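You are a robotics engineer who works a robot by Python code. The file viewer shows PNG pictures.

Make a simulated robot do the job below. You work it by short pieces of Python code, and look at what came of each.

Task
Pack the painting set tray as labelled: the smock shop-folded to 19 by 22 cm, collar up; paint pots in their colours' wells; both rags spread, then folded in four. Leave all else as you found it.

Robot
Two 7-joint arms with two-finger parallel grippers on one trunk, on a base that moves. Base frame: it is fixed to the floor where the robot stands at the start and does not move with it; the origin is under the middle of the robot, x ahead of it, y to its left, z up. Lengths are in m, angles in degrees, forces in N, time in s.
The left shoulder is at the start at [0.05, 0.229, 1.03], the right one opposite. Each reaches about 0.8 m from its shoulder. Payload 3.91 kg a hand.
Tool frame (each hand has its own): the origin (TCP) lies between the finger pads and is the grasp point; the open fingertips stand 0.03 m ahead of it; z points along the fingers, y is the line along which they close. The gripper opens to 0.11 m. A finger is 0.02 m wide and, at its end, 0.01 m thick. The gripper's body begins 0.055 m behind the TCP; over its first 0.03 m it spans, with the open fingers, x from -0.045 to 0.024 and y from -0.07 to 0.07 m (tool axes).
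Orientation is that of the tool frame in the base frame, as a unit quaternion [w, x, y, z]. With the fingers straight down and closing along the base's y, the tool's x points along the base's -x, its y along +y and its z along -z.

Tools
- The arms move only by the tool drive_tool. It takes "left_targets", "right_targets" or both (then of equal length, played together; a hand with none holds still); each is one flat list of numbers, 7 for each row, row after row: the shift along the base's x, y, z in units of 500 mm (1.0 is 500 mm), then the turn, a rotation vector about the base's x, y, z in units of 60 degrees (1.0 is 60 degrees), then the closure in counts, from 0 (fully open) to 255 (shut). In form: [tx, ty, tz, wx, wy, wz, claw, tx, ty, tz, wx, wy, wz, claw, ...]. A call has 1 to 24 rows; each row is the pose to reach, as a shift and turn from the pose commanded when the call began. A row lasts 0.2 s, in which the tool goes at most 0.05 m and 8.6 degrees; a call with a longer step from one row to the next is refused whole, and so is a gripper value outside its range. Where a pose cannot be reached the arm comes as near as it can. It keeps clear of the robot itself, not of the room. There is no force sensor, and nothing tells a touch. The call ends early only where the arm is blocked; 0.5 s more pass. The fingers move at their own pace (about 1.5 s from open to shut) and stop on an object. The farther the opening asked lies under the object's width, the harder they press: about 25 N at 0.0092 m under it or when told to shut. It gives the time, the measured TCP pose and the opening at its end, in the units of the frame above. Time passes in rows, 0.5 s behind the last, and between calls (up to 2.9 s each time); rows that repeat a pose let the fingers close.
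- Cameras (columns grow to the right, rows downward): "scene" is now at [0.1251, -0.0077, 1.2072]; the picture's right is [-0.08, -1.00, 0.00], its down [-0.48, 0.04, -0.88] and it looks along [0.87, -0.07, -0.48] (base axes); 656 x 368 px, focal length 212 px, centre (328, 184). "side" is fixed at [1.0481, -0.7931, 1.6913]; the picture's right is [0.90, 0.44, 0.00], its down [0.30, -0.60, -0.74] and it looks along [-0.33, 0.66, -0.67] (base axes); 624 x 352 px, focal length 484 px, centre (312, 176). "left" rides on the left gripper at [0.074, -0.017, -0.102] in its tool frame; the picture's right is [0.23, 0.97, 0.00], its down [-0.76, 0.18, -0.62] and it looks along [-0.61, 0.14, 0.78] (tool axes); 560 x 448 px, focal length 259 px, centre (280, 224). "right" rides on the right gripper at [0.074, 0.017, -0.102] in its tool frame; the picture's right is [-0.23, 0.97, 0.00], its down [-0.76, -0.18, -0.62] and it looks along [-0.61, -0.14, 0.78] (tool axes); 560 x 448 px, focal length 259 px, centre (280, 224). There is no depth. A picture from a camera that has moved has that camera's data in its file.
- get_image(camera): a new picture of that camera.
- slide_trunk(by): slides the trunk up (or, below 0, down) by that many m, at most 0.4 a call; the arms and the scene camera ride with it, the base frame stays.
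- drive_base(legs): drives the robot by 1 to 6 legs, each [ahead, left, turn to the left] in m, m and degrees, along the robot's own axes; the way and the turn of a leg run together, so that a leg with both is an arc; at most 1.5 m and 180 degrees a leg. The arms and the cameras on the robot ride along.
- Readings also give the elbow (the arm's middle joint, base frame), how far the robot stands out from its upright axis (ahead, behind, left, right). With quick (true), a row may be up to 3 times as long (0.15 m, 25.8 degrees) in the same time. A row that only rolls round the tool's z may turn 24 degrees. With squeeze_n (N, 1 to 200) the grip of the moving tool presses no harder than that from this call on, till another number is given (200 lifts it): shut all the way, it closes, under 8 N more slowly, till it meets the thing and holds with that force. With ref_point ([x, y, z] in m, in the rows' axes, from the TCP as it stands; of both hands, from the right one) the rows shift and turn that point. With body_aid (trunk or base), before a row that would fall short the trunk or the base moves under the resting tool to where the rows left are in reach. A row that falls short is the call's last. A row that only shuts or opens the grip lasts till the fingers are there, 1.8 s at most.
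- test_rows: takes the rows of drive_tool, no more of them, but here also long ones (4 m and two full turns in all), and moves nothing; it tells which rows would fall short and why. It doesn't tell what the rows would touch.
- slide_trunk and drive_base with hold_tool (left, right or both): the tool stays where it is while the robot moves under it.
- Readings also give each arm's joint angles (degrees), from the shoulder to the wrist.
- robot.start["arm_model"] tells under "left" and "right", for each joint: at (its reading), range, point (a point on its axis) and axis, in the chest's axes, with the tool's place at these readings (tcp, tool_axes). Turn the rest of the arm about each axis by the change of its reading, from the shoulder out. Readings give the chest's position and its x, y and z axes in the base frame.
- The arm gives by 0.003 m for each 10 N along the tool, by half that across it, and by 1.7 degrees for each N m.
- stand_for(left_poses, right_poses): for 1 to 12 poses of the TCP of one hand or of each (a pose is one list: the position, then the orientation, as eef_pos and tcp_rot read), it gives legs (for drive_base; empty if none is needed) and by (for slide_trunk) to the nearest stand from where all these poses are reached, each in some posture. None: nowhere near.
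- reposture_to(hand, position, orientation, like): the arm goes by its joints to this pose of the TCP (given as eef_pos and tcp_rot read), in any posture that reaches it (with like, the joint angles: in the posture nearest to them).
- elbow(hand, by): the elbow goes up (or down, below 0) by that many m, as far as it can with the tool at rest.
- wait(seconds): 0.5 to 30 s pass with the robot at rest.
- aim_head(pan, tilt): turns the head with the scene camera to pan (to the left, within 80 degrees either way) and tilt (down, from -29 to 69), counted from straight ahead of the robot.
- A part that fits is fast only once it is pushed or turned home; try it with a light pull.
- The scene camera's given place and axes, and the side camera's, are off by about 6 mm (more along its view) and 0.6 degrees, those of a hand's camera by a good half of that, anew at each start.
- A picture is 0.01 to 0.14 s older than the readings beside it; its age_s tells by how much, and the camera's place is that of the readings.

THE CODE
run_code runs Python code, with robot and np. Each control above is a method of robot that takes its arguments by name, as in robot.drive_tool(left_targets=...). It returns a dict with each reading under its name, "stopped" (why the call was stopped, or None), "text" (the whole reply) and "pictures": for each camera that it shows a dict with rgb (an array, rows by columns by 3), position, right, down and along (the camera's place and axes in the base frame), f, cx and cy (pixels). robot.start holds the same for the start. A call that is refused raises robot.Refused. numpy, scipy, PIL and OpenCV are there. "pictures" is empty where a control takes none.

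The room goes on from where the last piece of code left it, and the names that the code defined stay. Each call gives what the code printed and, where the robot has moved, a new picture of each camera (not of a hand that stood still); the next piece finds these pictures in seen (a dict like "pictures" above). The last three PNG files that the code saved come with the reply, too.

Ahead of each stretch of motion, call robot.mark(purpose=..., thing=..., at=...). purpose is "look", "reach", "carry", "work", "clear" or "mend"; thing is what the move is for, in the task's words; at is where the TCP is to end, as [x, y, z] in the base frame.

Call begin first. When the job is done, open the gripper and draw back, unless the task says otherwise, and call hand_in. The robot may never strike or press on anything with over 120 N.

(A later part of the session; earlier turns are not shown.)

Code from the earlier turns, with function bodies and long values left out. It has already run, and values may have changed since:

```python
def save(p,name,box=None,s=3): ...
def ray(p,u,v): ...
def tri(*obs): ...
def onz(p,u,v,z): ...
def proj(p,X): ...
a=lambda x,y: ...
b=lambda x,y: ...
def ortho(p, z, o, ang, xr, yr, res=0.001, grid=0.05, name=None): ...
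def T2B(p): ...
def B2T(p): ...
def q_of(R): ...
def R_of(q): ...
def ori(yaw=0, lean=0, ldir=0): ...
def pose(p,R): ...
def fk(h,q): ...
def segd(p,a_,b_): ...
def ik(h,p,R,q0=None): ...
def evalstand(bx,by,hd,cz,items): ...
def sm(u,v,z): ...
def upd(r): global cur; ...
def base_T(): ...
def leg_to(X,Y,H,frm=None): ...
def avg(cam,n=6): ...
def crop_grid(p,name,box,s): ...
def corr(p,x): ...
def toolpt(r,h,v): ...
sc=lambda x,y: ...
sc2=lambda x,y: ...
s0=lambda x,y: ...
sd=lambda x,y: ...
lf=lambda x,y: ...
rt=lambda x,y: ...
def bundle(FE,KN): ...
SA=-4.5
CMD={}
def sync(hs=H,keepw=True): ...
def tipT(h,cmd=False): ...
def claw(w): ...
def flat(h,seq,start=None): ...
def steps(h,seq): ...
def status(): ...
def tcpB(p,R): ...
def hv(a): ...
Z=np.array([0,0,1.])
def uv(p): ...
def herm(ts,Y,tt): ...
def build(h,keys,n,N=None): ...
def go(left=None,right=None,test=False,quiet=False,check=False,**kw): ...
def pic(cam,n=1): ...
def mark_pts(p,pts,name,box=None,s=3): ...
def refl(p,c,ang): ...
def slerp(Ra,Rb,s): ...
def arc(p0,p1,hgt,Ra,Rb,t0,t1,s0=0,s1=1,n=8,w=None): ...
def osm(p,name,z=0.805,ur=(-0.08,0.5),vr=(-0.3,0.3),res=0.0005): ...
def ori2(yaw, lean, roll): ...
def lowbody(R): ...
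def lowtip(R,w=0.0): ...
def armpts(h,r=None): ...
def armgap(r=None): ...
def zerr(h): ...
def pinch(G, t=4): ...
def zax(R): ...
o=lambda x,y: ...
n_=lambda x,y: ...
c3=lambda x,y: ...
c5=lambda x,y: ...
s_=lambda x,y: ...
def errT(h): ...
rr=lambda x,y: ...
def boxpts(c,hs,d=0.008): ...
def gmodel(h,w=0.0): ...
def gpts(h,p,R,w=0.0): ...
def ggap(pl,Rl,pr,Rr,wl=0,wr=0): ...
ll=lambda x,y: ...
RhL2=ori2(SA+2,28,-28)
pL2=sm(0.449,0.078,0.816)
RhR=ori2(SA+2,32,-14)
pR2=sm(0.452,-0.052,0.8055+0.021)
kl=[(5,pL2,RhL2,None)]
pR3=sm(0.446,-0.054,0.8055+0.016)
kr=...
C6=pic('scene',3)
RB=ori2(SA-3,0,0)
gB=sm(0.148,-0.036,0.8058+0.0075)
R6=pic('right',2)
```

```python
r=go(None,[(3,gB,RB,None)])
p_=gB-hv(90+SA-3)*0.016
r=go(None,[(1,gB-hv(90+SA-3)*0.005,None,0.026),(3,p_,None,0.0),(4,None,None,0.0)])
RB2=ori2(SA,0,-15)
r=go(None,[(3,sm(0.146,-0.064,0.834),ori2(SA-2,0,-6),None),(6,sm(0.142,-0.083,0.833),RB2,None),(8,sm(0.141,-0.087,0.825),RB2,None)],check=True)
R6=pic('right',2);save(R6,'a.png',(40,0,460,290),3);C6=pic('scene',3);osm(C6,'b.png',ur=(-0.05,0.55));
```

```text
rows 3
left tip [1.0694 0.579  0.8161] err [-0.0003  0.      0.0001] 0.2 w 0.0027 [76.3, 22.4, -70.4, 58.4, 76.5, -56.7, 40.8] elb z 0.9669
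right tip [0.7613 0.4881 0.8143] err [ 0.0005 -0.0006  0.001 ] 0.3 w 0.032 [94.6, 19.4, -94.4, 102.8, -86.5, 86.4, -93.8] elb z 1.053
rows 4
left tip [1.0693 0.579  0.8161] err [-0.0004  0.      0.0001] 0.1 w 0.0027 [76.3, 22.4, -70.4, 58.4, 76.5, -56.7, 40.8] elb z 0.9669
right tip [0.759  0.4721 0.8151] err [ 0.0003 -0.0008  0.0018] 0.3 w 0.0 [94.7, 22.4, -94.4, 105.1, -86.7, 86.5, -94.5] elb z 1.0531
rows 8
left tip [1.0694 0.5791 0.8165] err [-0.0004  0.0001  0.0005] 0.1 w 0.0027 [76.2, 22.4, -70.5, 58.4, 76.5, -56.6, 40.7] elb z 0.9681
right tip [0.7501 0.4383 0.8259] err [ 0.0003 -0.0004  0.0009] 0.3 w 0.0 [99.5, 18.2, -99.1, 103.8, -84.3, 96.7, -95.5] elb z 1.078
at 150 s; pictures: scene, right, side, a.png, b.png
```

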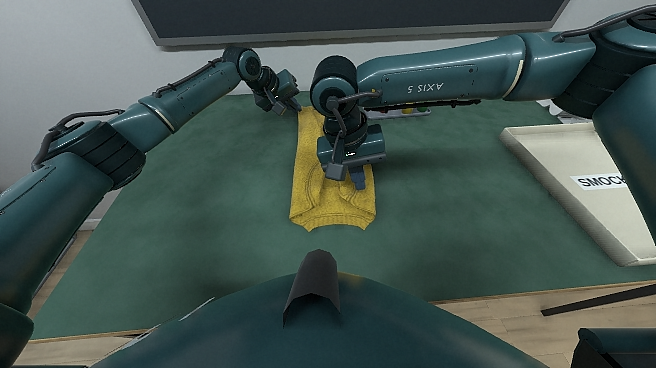

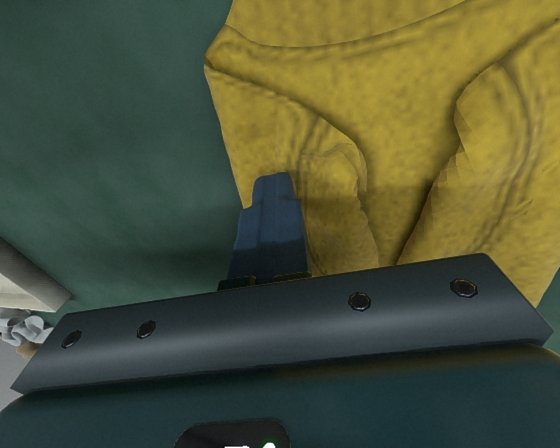

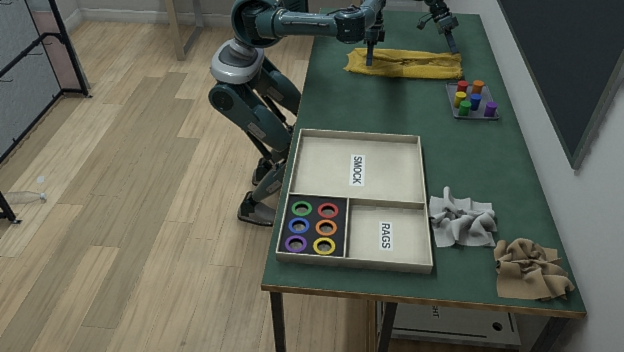

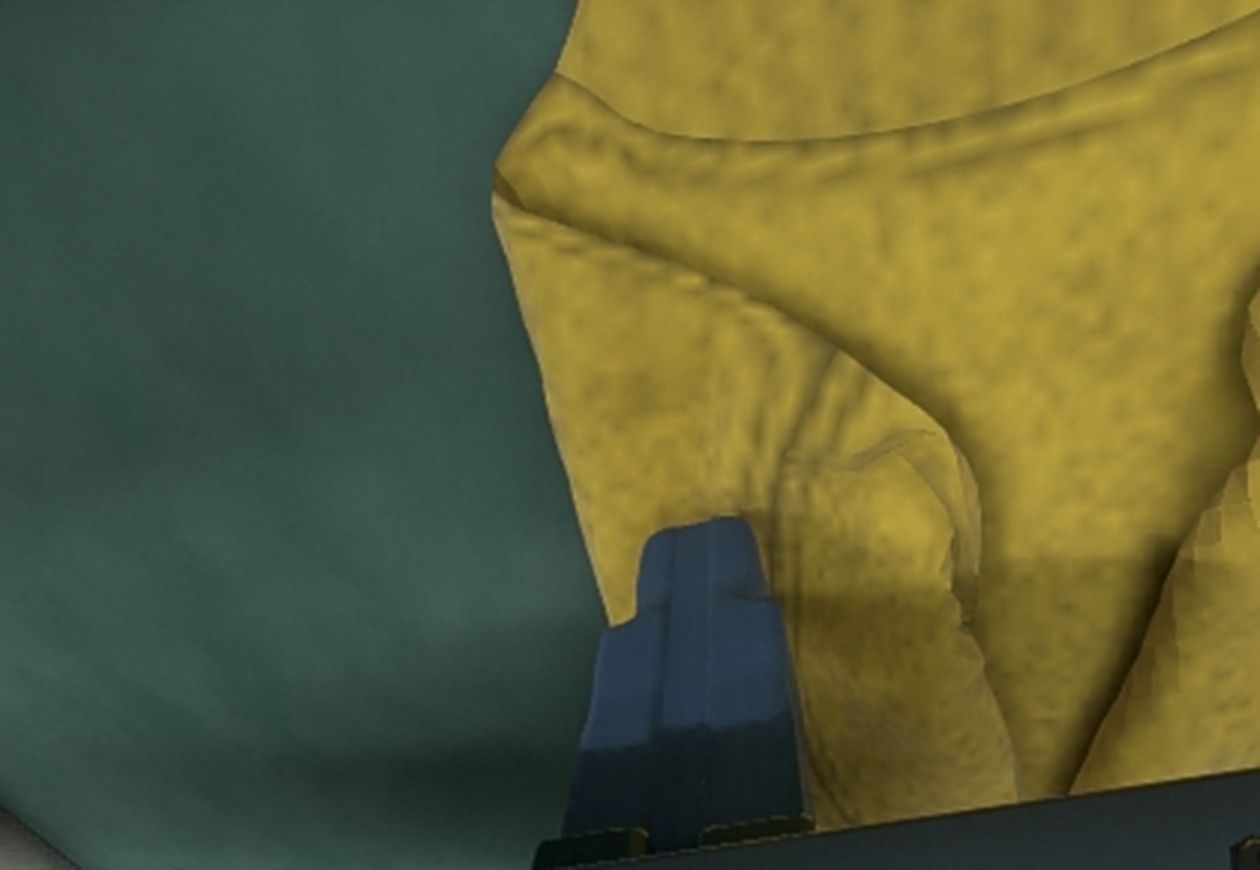

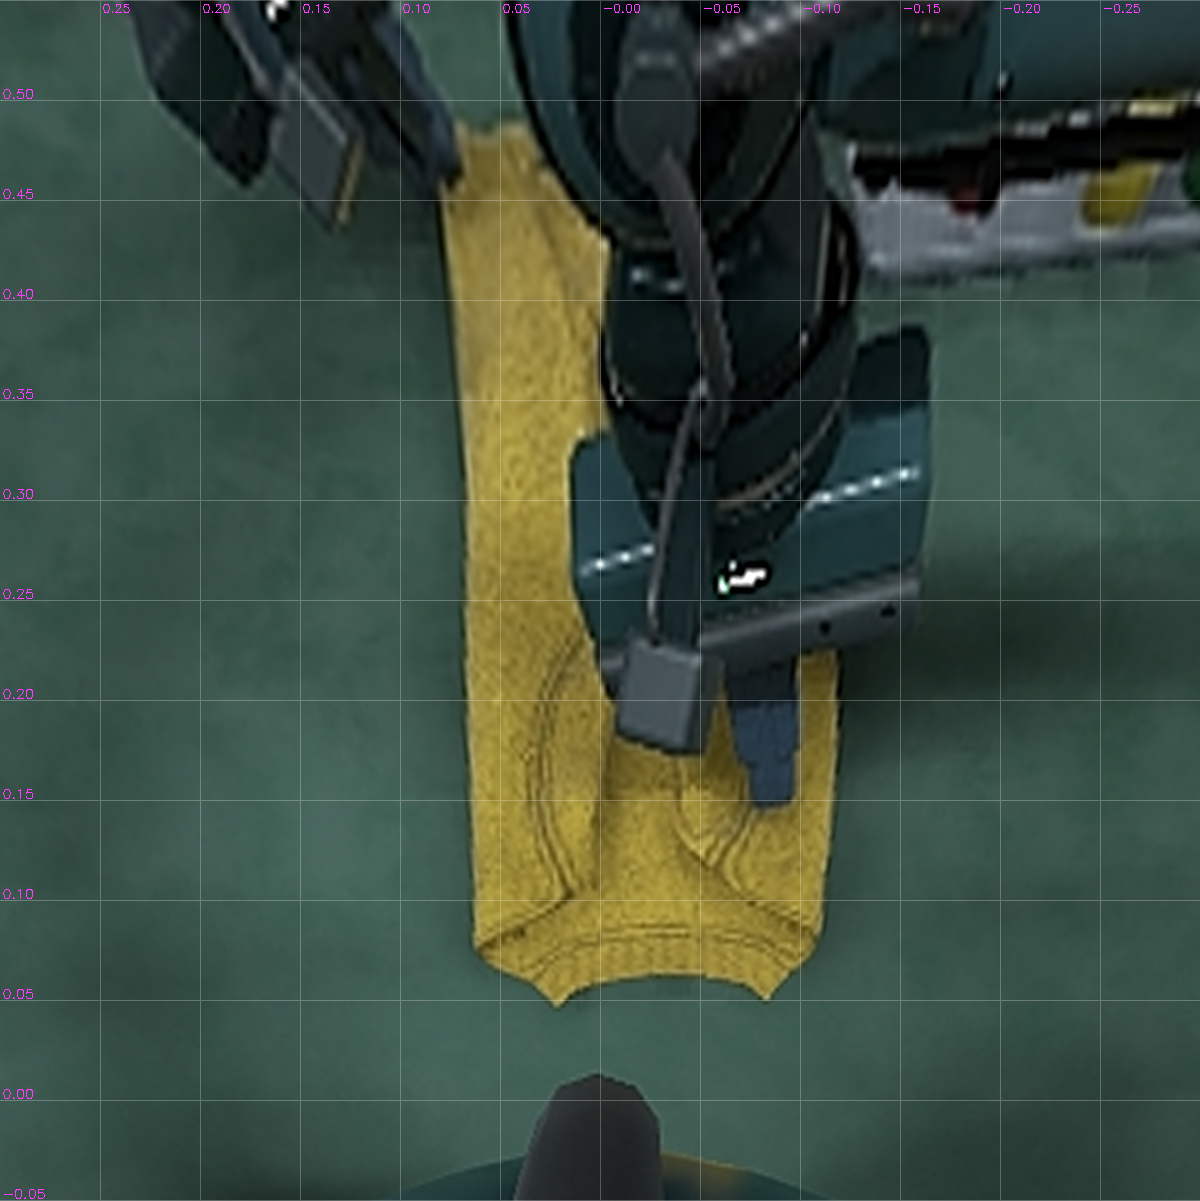

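```python
RS=ori2(SA,0,0)
kr=[(2,sm(0.125,-0.070,0.828),RS,None),(4,sm(0.118,-0.068,0.8118),RS,None),(8,sm(0.116,-0.090,0.8118),RS,None),(10,sm(0.125,-0.092,0.845),RS,0.01),(16,sm(0.33,-0.16,0.895),ori2(SA+6,22,8),0.042)]
r=go(None,kr,check=True)
C6=pic('scene',3);osm(C6,'b.png',ur=(-0.05,0.55));R6=pic('right',3);save(R6,'a.png',(200,60,560,330),3)
```

```text
rows 17
left tip [1.0693 0.579  0.8161] err [-0.0004  0.      0.0001] 0.1 w 0.0027 [76.3, 22.4, -70.4, 58.4, 76.5, -56.7, 40.8] elb z 0.9668
right tip [0.9316 0.3504 0.8961] err [-0.0007 -0.0005  0.0012] 0.4 w 0.0423 [98.2, 37.3, -89.5, 88.7, -94.2, 75.1, -131.7] elb z 1.0672
at 154 s; pictures: scene, right, side, b.png, a.png
```

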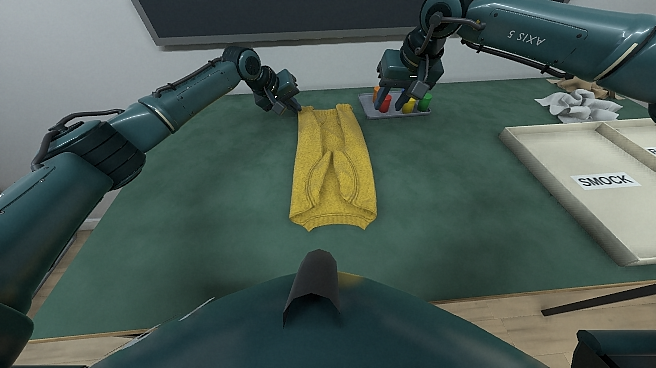

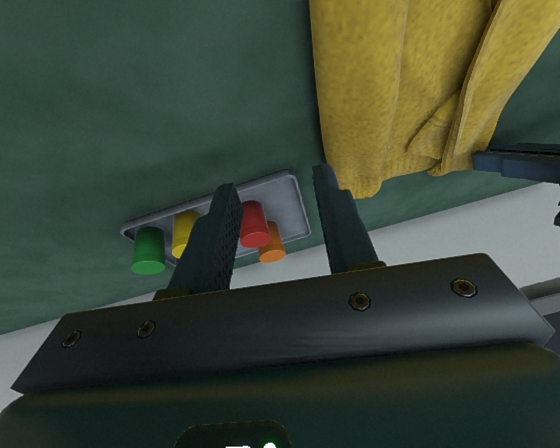

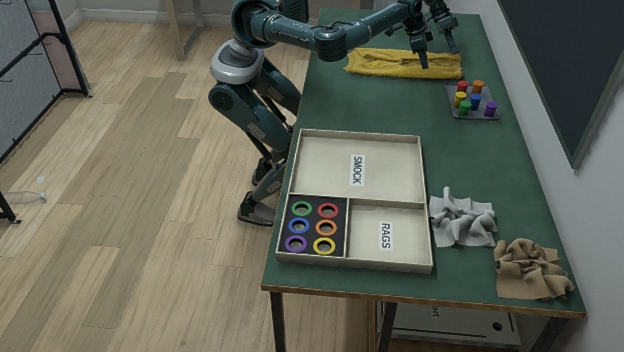

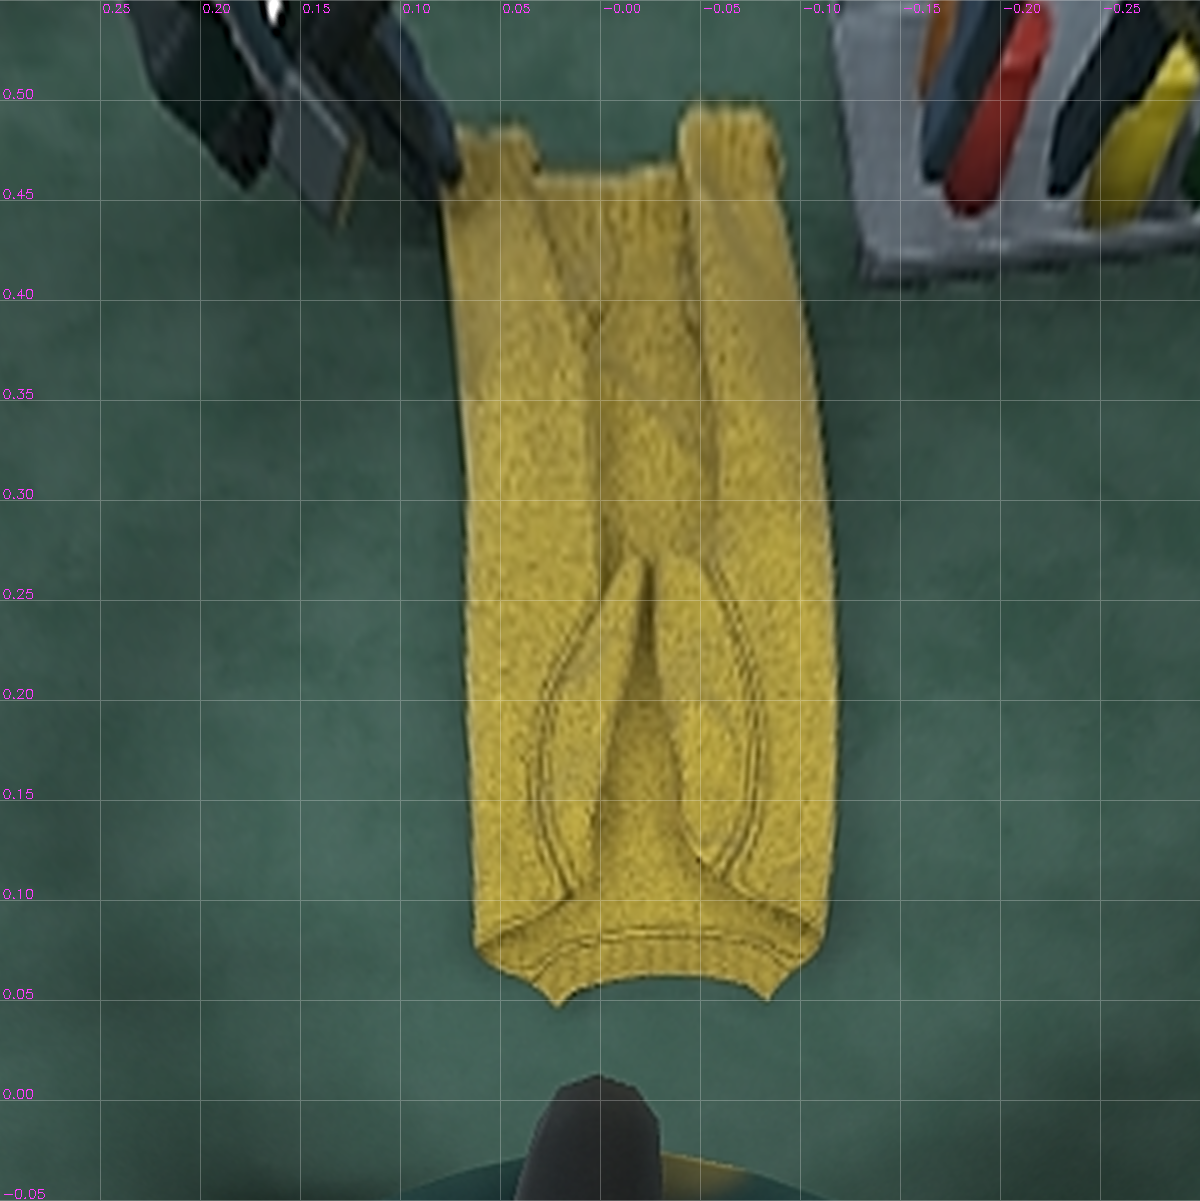

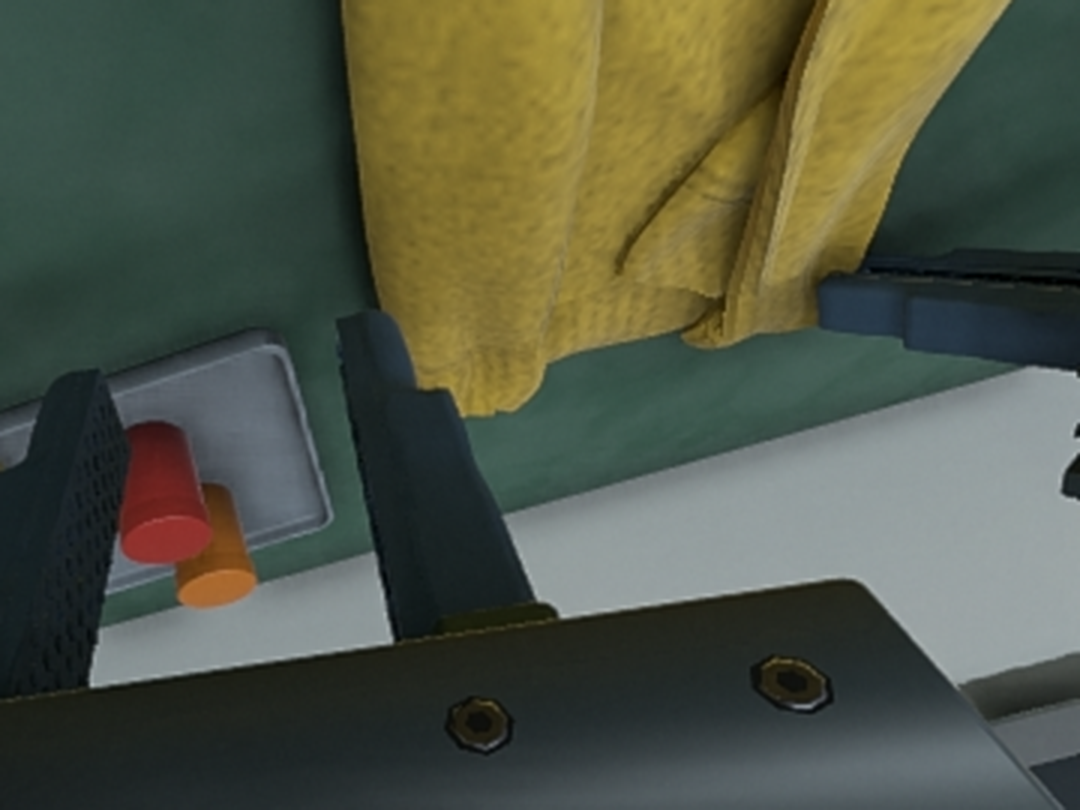

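```python
rr=lambda x,y:(R6,200+x/3,60+y/3)
for nm,p,z in [('rim',(287,350),0.816),('rim',(328,512),0.816),('edge',(378,290),0.812),('edge',(358,150),0.812),('hem',(600,347),0.807),('flap hem',(490,412),0.828),('flap in',(548,340),0.826)]:
    print(nm,uv(B2T(onz(*rr(*p),z))))
RhR=ori2(SA+8,26,0)
gR=sm(0.455,-0.088,0.8058-0.001-lowtip(RhR))
print(ggap(pL2,RhL2,gR,RhR,0,0.04))
robot.mark(purpose='reach',thing='smock hem',at=tcpB(gR,RhR))
r=go(None,[(6,gR+[-0.006,-0.004,0.045],RhR,0.04),(9,gR+Z*0.02,RhR,0.04)],check=True)
R6=pic('right',2);save(R6,'a.png',(100,20,460,290),3)
```

```text
rim [ 0.4169 -0.1337]
rim [ 0.5356 -0.1208]
edge [ 0.4035 -0.1014]
edge [ 0.3499 -0.1094]
hem [ 0.4714 -0.0038]
flap hem [ 0.4661 -0.0592]
flap in [ 0.4328 -0.0432]
0.07748998411993273
rows 9
left tip [1.0694 0.579  0.8161] err [-0.0003  0.      0.0001] 0.2 w 0.0027 [76.3, 22.4, -70.4, 58.4, 76.5, -56.7, 40.8] elb z 0.9668
right tip [1.062  0.4129 0.8298] err [-0.0006  0.      0.0011] 0.2 w 0.0403 [90.9, 6.3, -93.1, 42.3, -100.4, 66.1, -148.9] elb z 1.0342
at 157 s; pictures: scene, right, side, a.png
```

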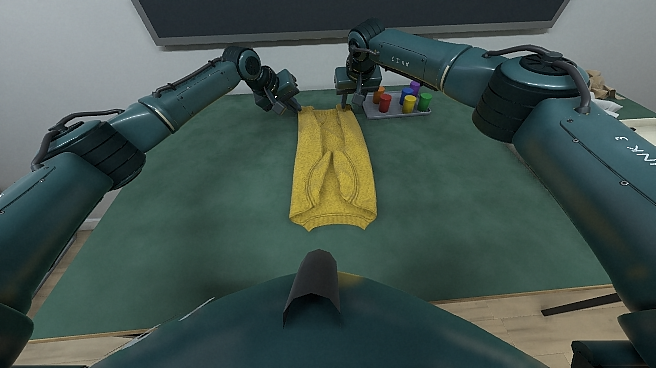

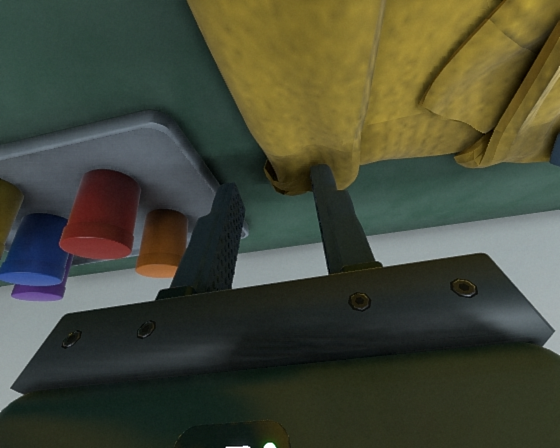

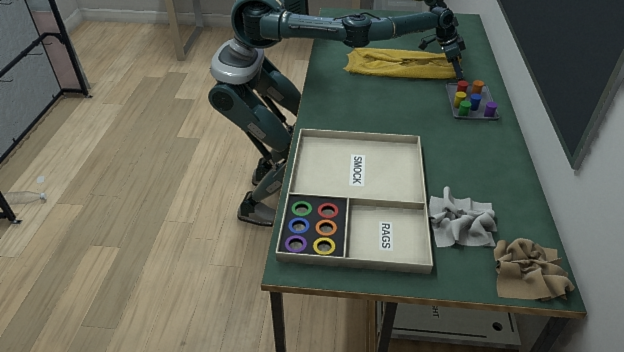

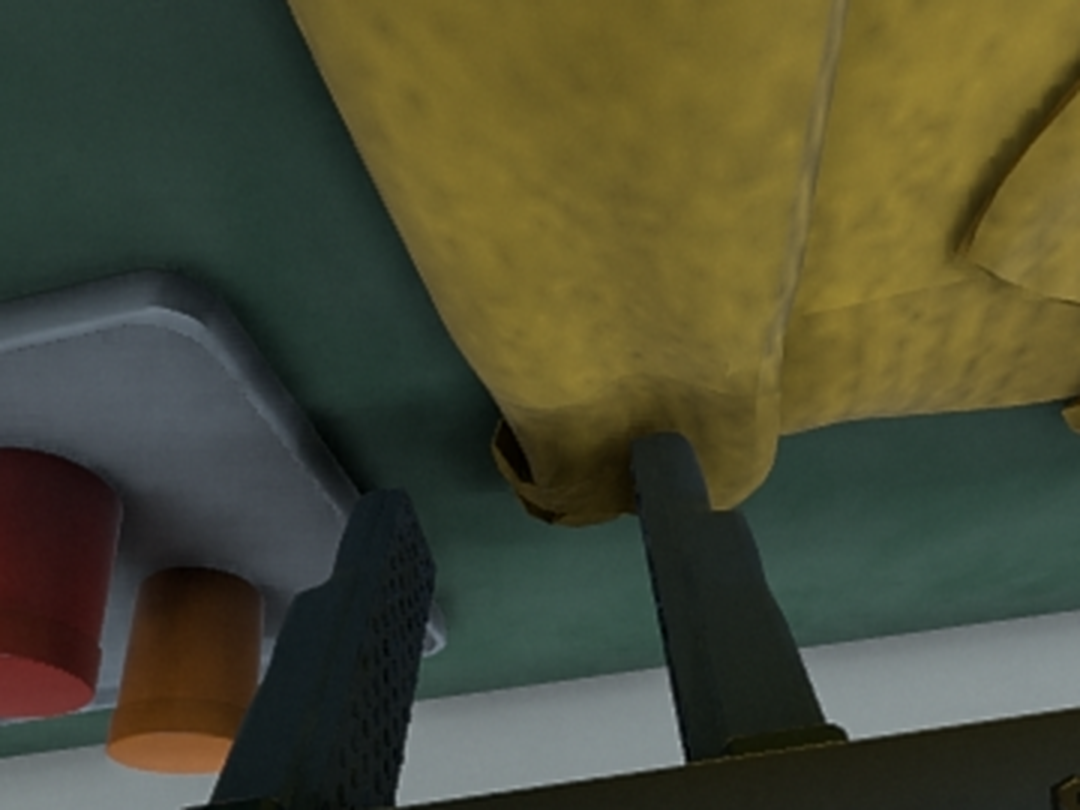

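```python
gR=gR+[-0.002,0,0]
r=go(None,[(3,gR,RhR,None)])
r=pinch({'right':hv(90+SA+8)*0.018})
print(uv(tipT('left')),uv(tipT('right')))
```

```text
rows 3
left tip [1.0691 0.5791 0.8165] err [-0.0006  0.0001  0.0005] 0.1 w 0.0027 [76.3, 22.4, -70.4, 58.4, 76.5, -56.6, 40.8] elb z 0.9668
right tip [1.0605 0.4122 0.8129] err [-0.0003 -0.0007  0.0041] 0.3 w 0.0403 [89.4, 7.1, -93.8, 43.8, -101.3, 64.2, -147.5] elb z 1.026
right press 0.0041 contact z 0.8089
rows 5
left tip [1.0692 0.5788 0.8164] err [-0.0006 -0.0001  0.0004] 0.1 w 0.0027 [76.3, 22.4, -70.4, 58.4, 76.5, -56.7, 40.8] elb z 0.9668
right tip [1.0588 0.4307 0.8127] err [-0.0008 -0.0003  0.0016] 0.1 w 0.0043 [89.4, 4.6, -93.9, 42.3, -101.4, 64.6, -146.8] elb z 1.026
[0.4484 0.0779] [ 0.4497 -0.0707]
at 159 s; pictures: scene, right, side
```

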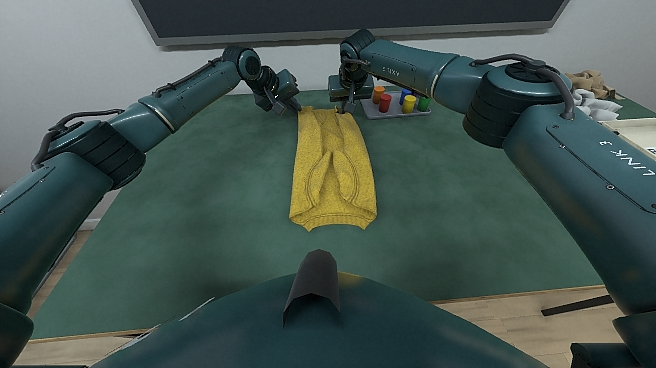

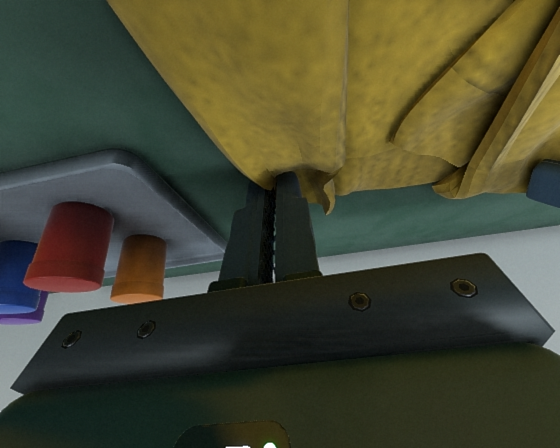

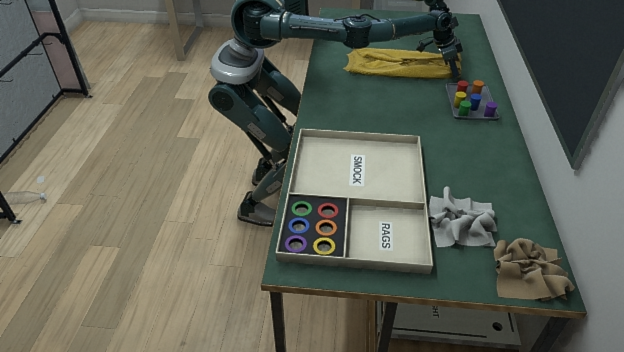

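```python
pl=tipT('left',1);pr=tipT('right',1)
eL=sm(0.108,0.051,0.80+0.034);eR=sm(0.108,-0.101,0.8058+0.034)
REl=ori2(SA-2,26,-20);REr=ori2(SA-2,26,20)
kl=arc(pl,eL,0.145,CMD['left'][1],REl,0,22,n=10);kr=arc(pr,eR,0.145,CMD['right'][1],REr,0,22,n=10)
robot.mark(purpose='work',thing='smock half fold',at=tcpB(eL,REl))
r=go(kl,kr,check=True)
C6=pic('scene',3);osm(C6,'b.png',z=0.815,ur=(-0.05,0.4));save(pic('side',2),'a.png',(320,15,470,110),9)
```

```text
rows 22
left tip [0.7267 0.5788 0.8336] err [-0.0008  0.0001 -0.0003] 0.4 w 0.0022 [74.9, 46.1, -78.6, 141.8, 57.0, -80.3, 97.3] elb z 0.978
right tip [0.7151 0.4263 0.8401] err [-0.0007 -0.001   0.0003] 0.1 w 0.004 [91.0, 48.6, -93.0, 143.4, -120.8, 73.7, -73.7] elb z 1.0361
at 164 s; pictures: scene, right, left, side, b.png, a.png
```

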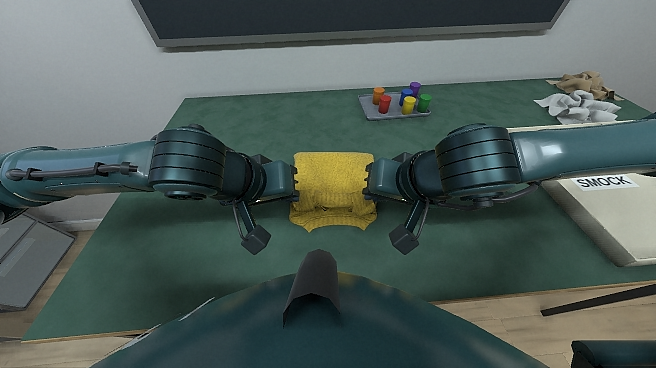

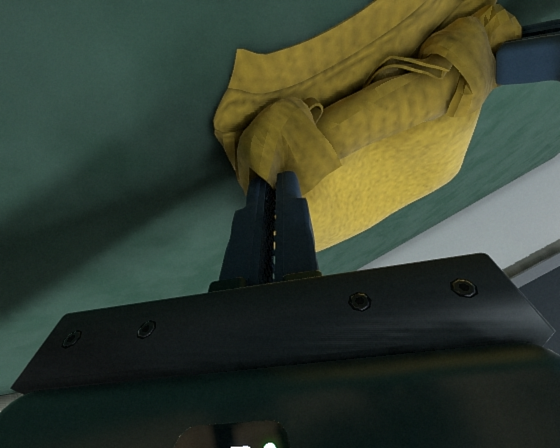

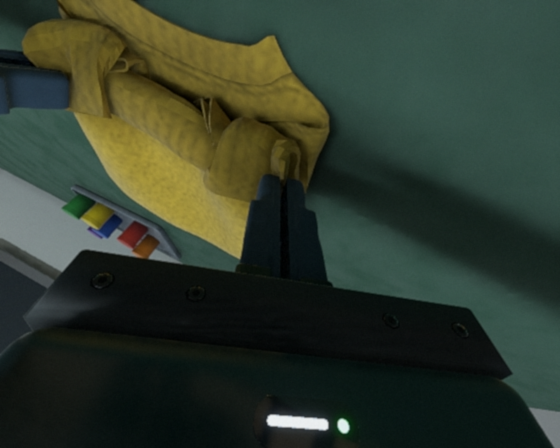

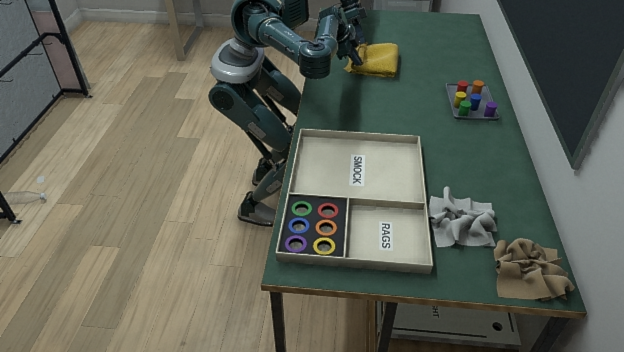

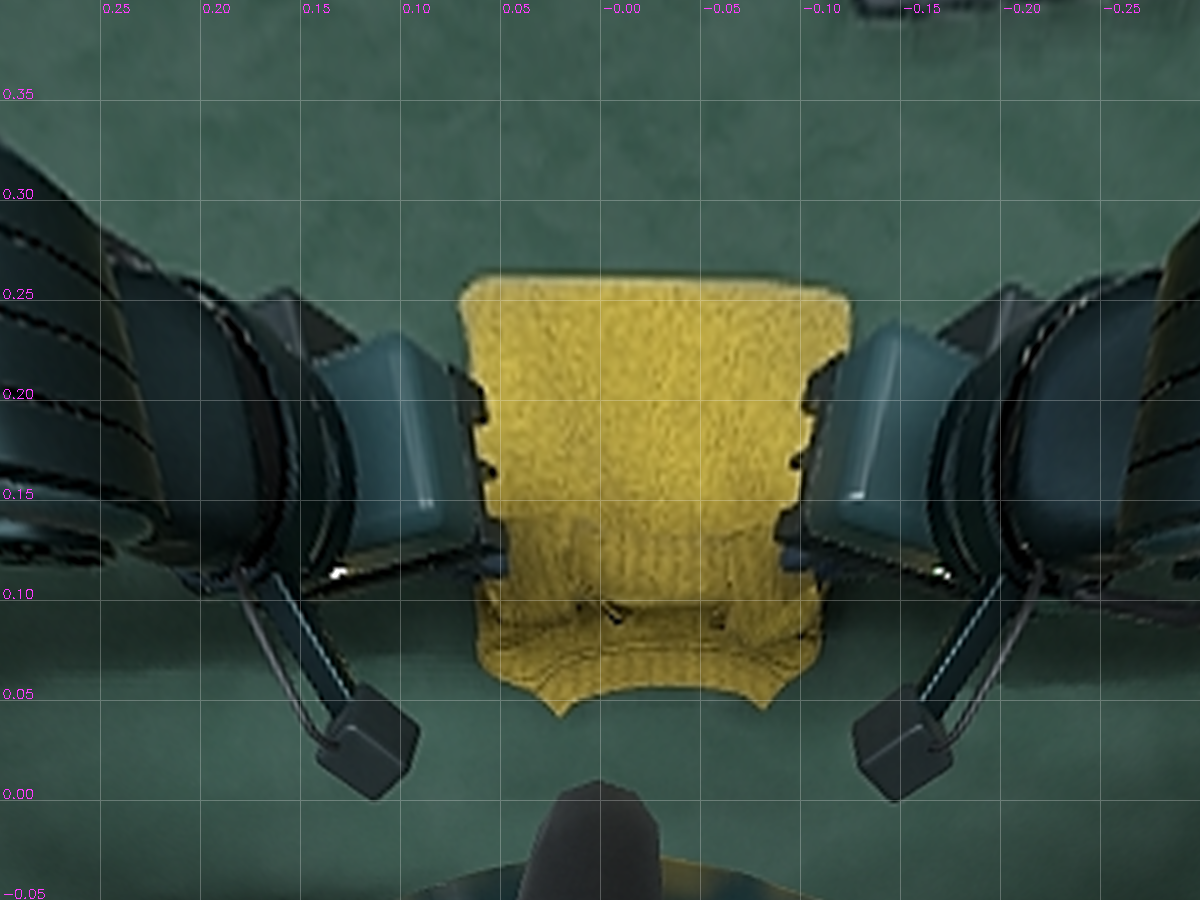

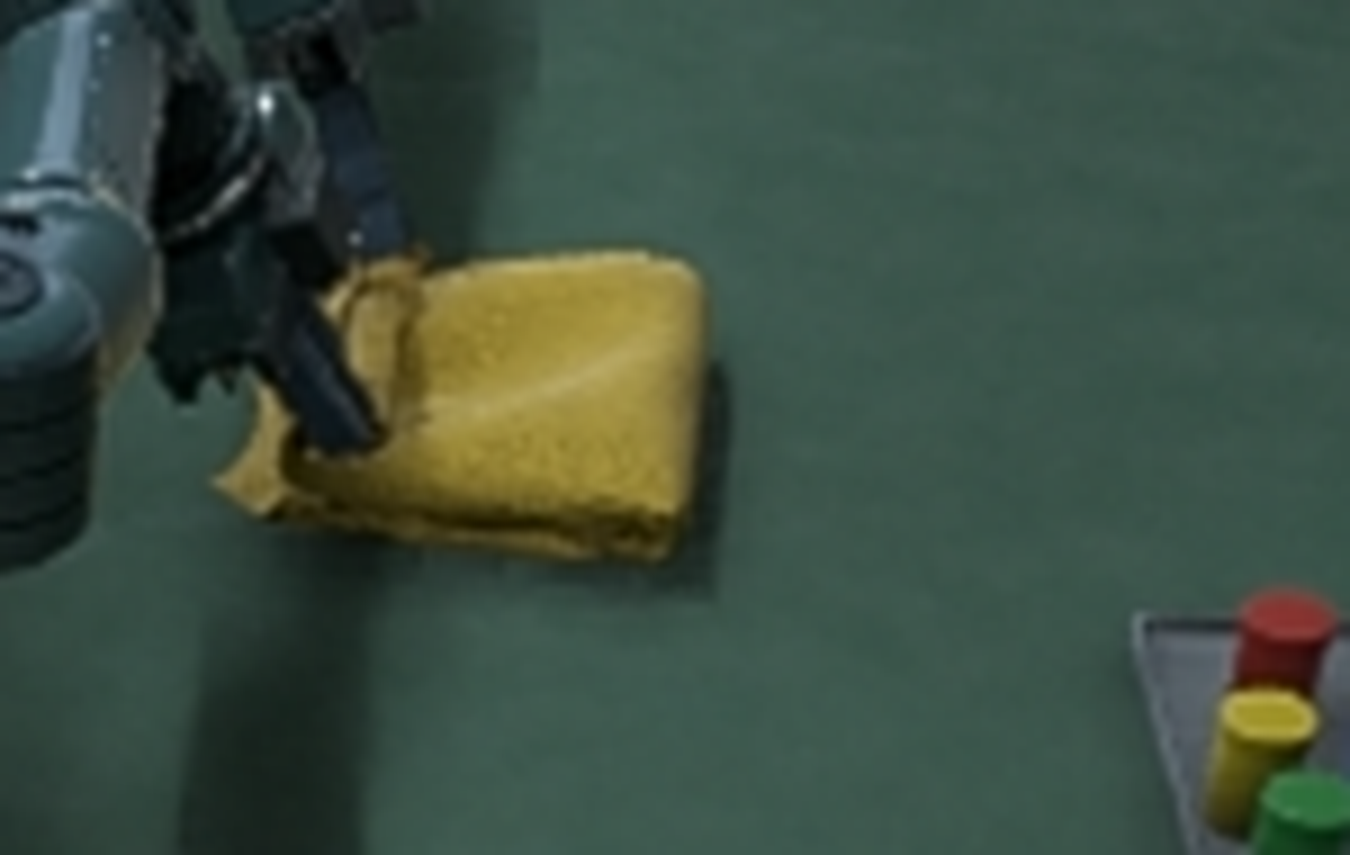

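```python
status()
ps=pic('scene',4); pd=pic('side',4); pl=pic('left',3); pr=pic('right',3)
save(ps,'scene.png',None,2); save(pl,'left.png',None,1.5); save(pr,'right.png',None,1.5)
```

```text
left tip [0.7267 0.5788 0.8336] err [-0.0008  0.0001 -0.0003] 0.4 w 0.0022 [74.9, 46.1, -78.6, 141.8, 57.0, -80.3, 97.3] elb z 0.978
right tip [0.7151 0.4263 0.8401] err [-0.0007 -0.001   0.0003] 0.1 w 0.004 [91.0, 48.6, -93.0, 143.4, -120.8, 73.7, -73.7] elb z 1.0361
at 164 s; pictures: scene.png, left.png, right.png
```

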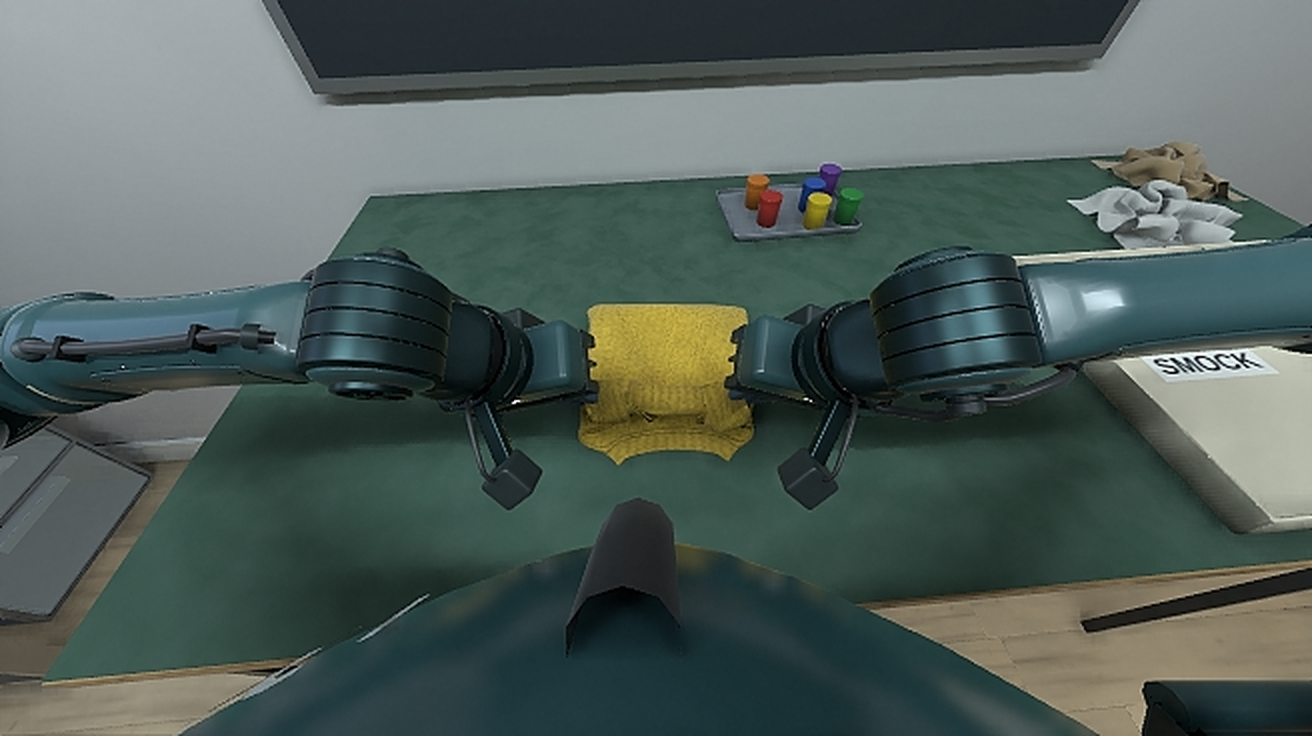

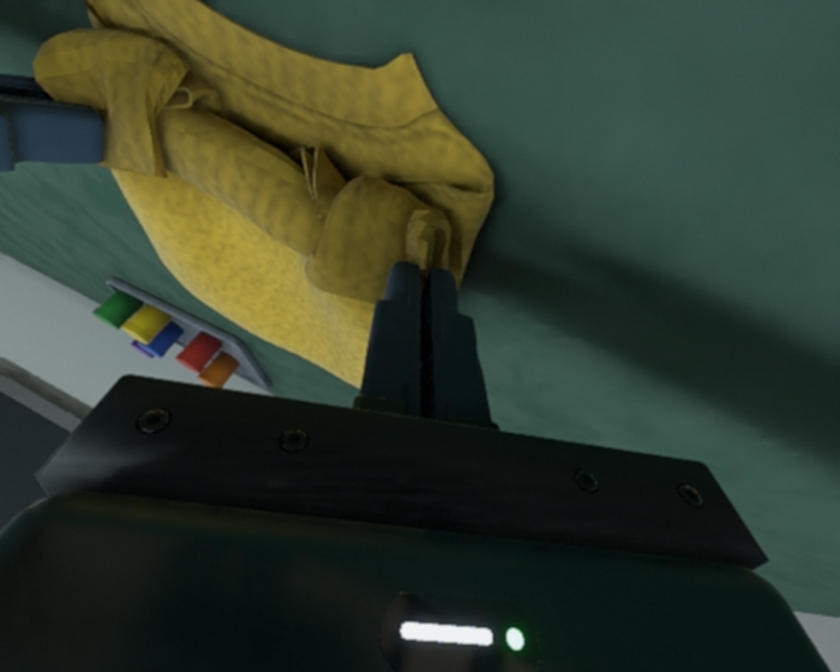

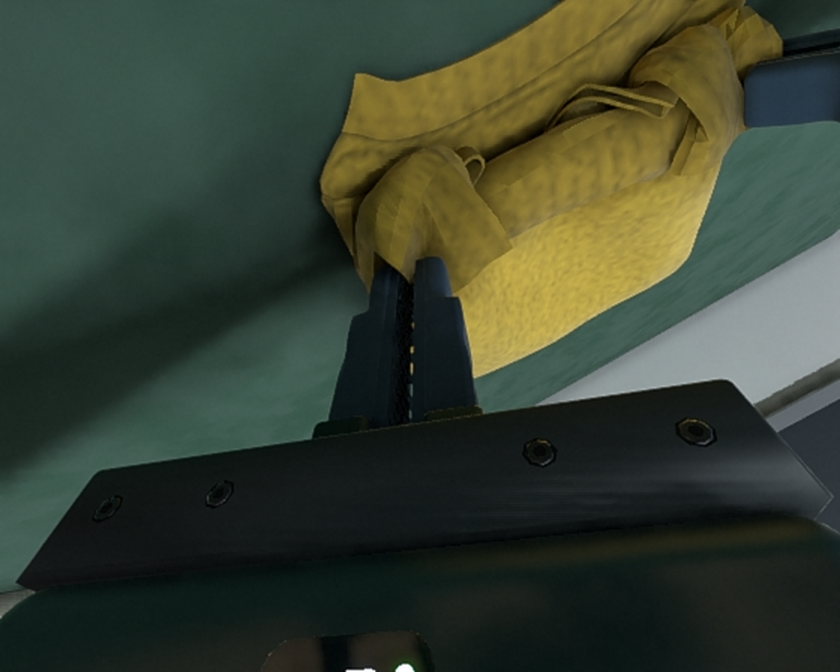

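```python
save(pd,'side.png',None,2)
q=proj(pd,T2B(sm(0.15,-0.026,0.82)));print(q)
```

```text
[372.4868  58.4349]
at 164 s; pictures: side.png
```

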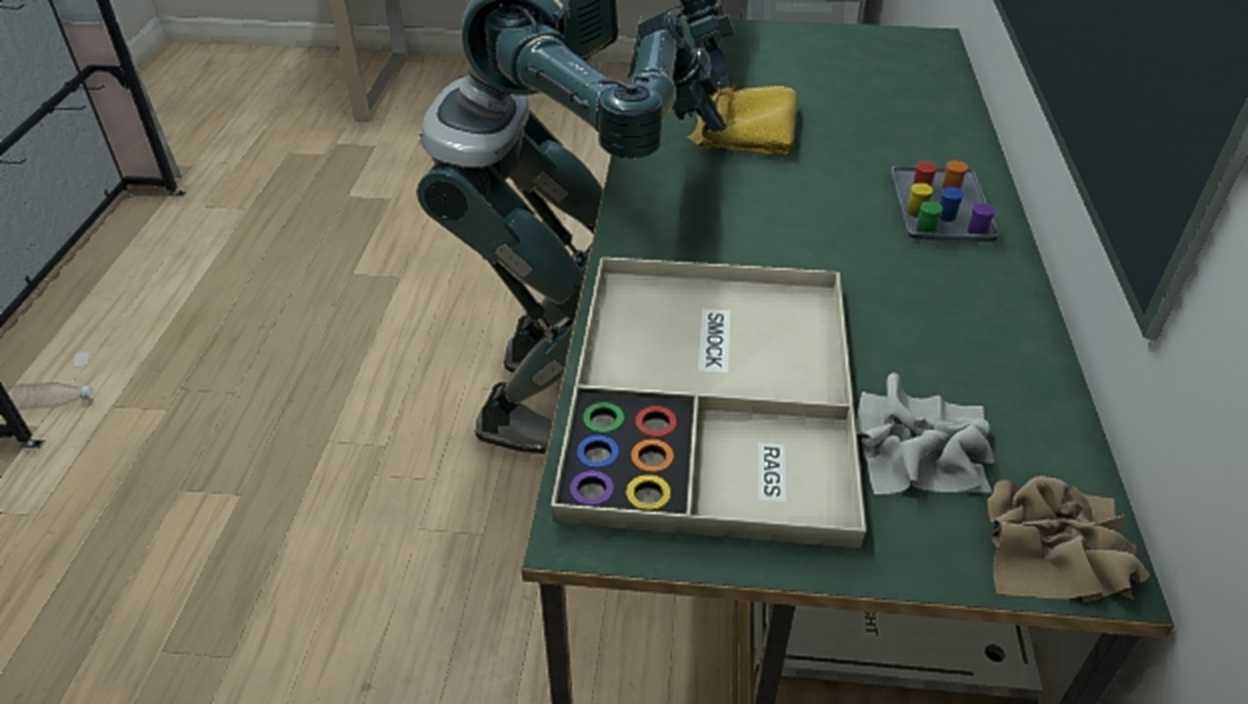

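```python
pd=pic('side',10)
save(pd,'side.png',(330,25,420,90),12)
ps=pic('scene',10)
save(ps,'scene.png',(270,135,400,245),9)
```

```text
at 164 s; pictures: side.png, scene.png
```

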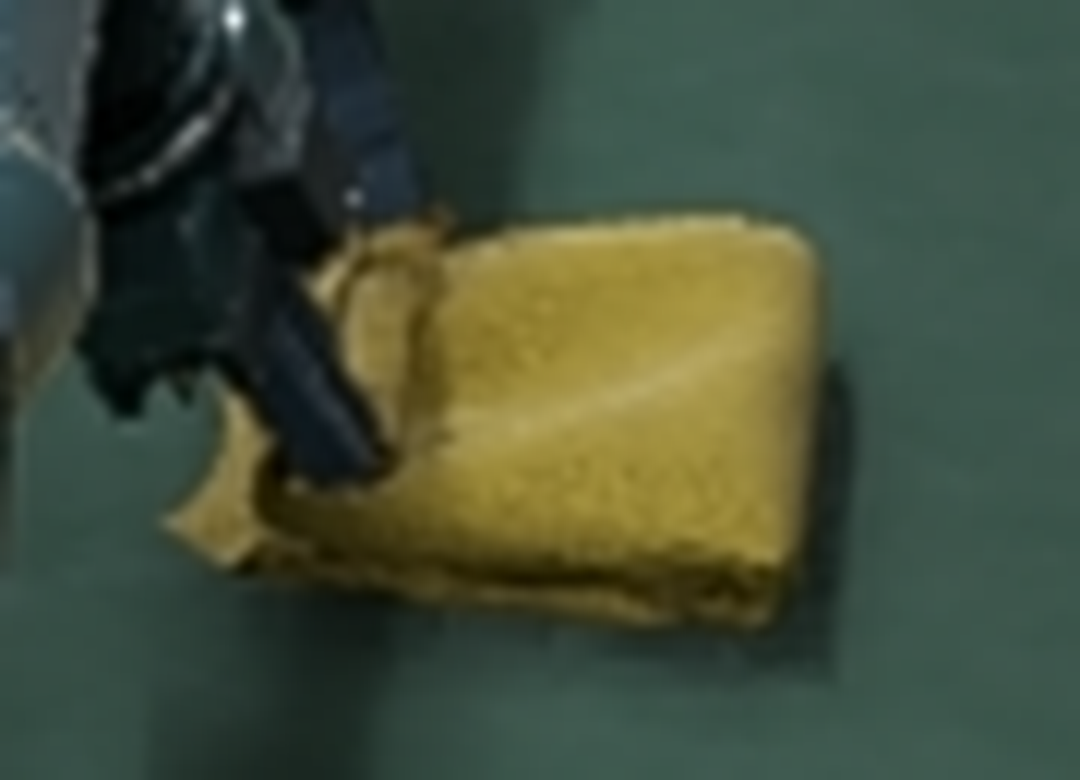

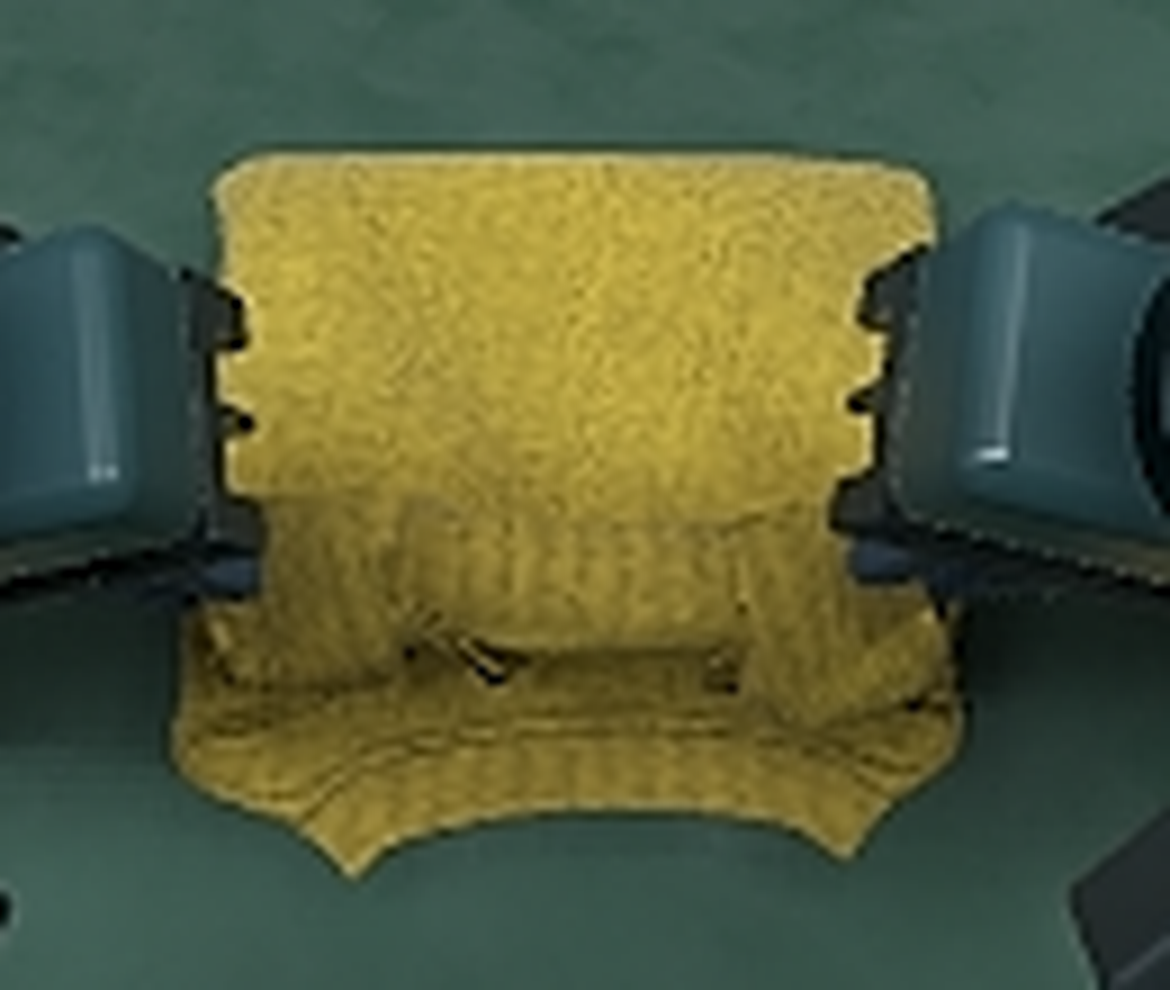

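```python
du=sm(1,0,0)-sm(0,0,0); dv=sm(0,1,0)-sm(0,0,0)
pL=tipT('left',1);pR=tipT('right',1)
RhL=ori2(SA,0,-18);RhR=ori2(SA,0,18)
def relk(p,s,Rh,vh):
    return [(2,p+Z*0.012-du*0.006,ori2(SA-2,23,-20*s),0.0),
            (4,p+Z*0.014-du*0.012,ori2(SA-2,20,-20*s),0.014),
            (7,p+Z*0.018-du*0.045,ori2(SA-1,9,-20*s),0.020),
            (9,p+Z*0.045-du*0.055+dv*s*0.01,ori2(SA,3,-19*s),0.03),
            (12,sm(0.085,vh,0.905),Rh,0.05)]
KL=relk(pL,1,RhL,0.075);KR=relk(pR,-1,RhR,-0.127)
go(KL,KR,test=True)
```

```text
rows 12 every row is in reach
at 164 s; pictures: scene, side
```

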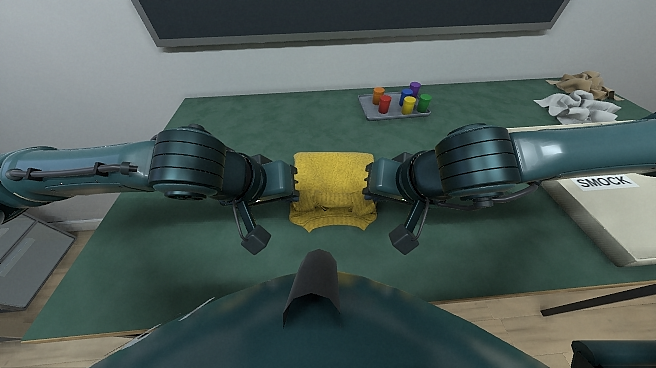

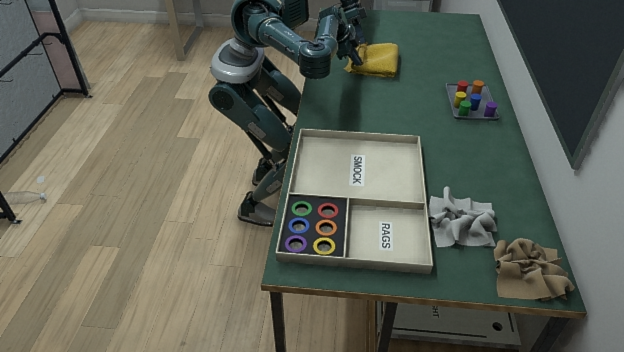

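```python
robot.mark(purpose='clear',thing='smock',at=tcpB(KL[-1][1],RhL))
go(KL,KR)
ps=pic('scene',8); pd=pic('side',8)
save(ps,'scene.png',(270,135,400,245),9);save(pd,'side.png',(330,25,420,90),12)
```

```text
rows 12
left tip [0.7066 0.6049 0.9055] err [-0.      0.0003  0.0005] 0.1 w 0.0498 [85.9, 46.2, -67.4, 126.4, 102.4, -89.7, 81.4] elb z 1.0219
right tip [0.6898 0.4026 0.9062] err [-0.0011 -0.0007  0.0012] 0.3 w 0.05 [99.6, 52.3, -82.5, 127.6, -72.0, 80.5, -103.2] elb z 1.0671
at 167 s; pictures: scene, right, left, side, scene.png, side.png
```

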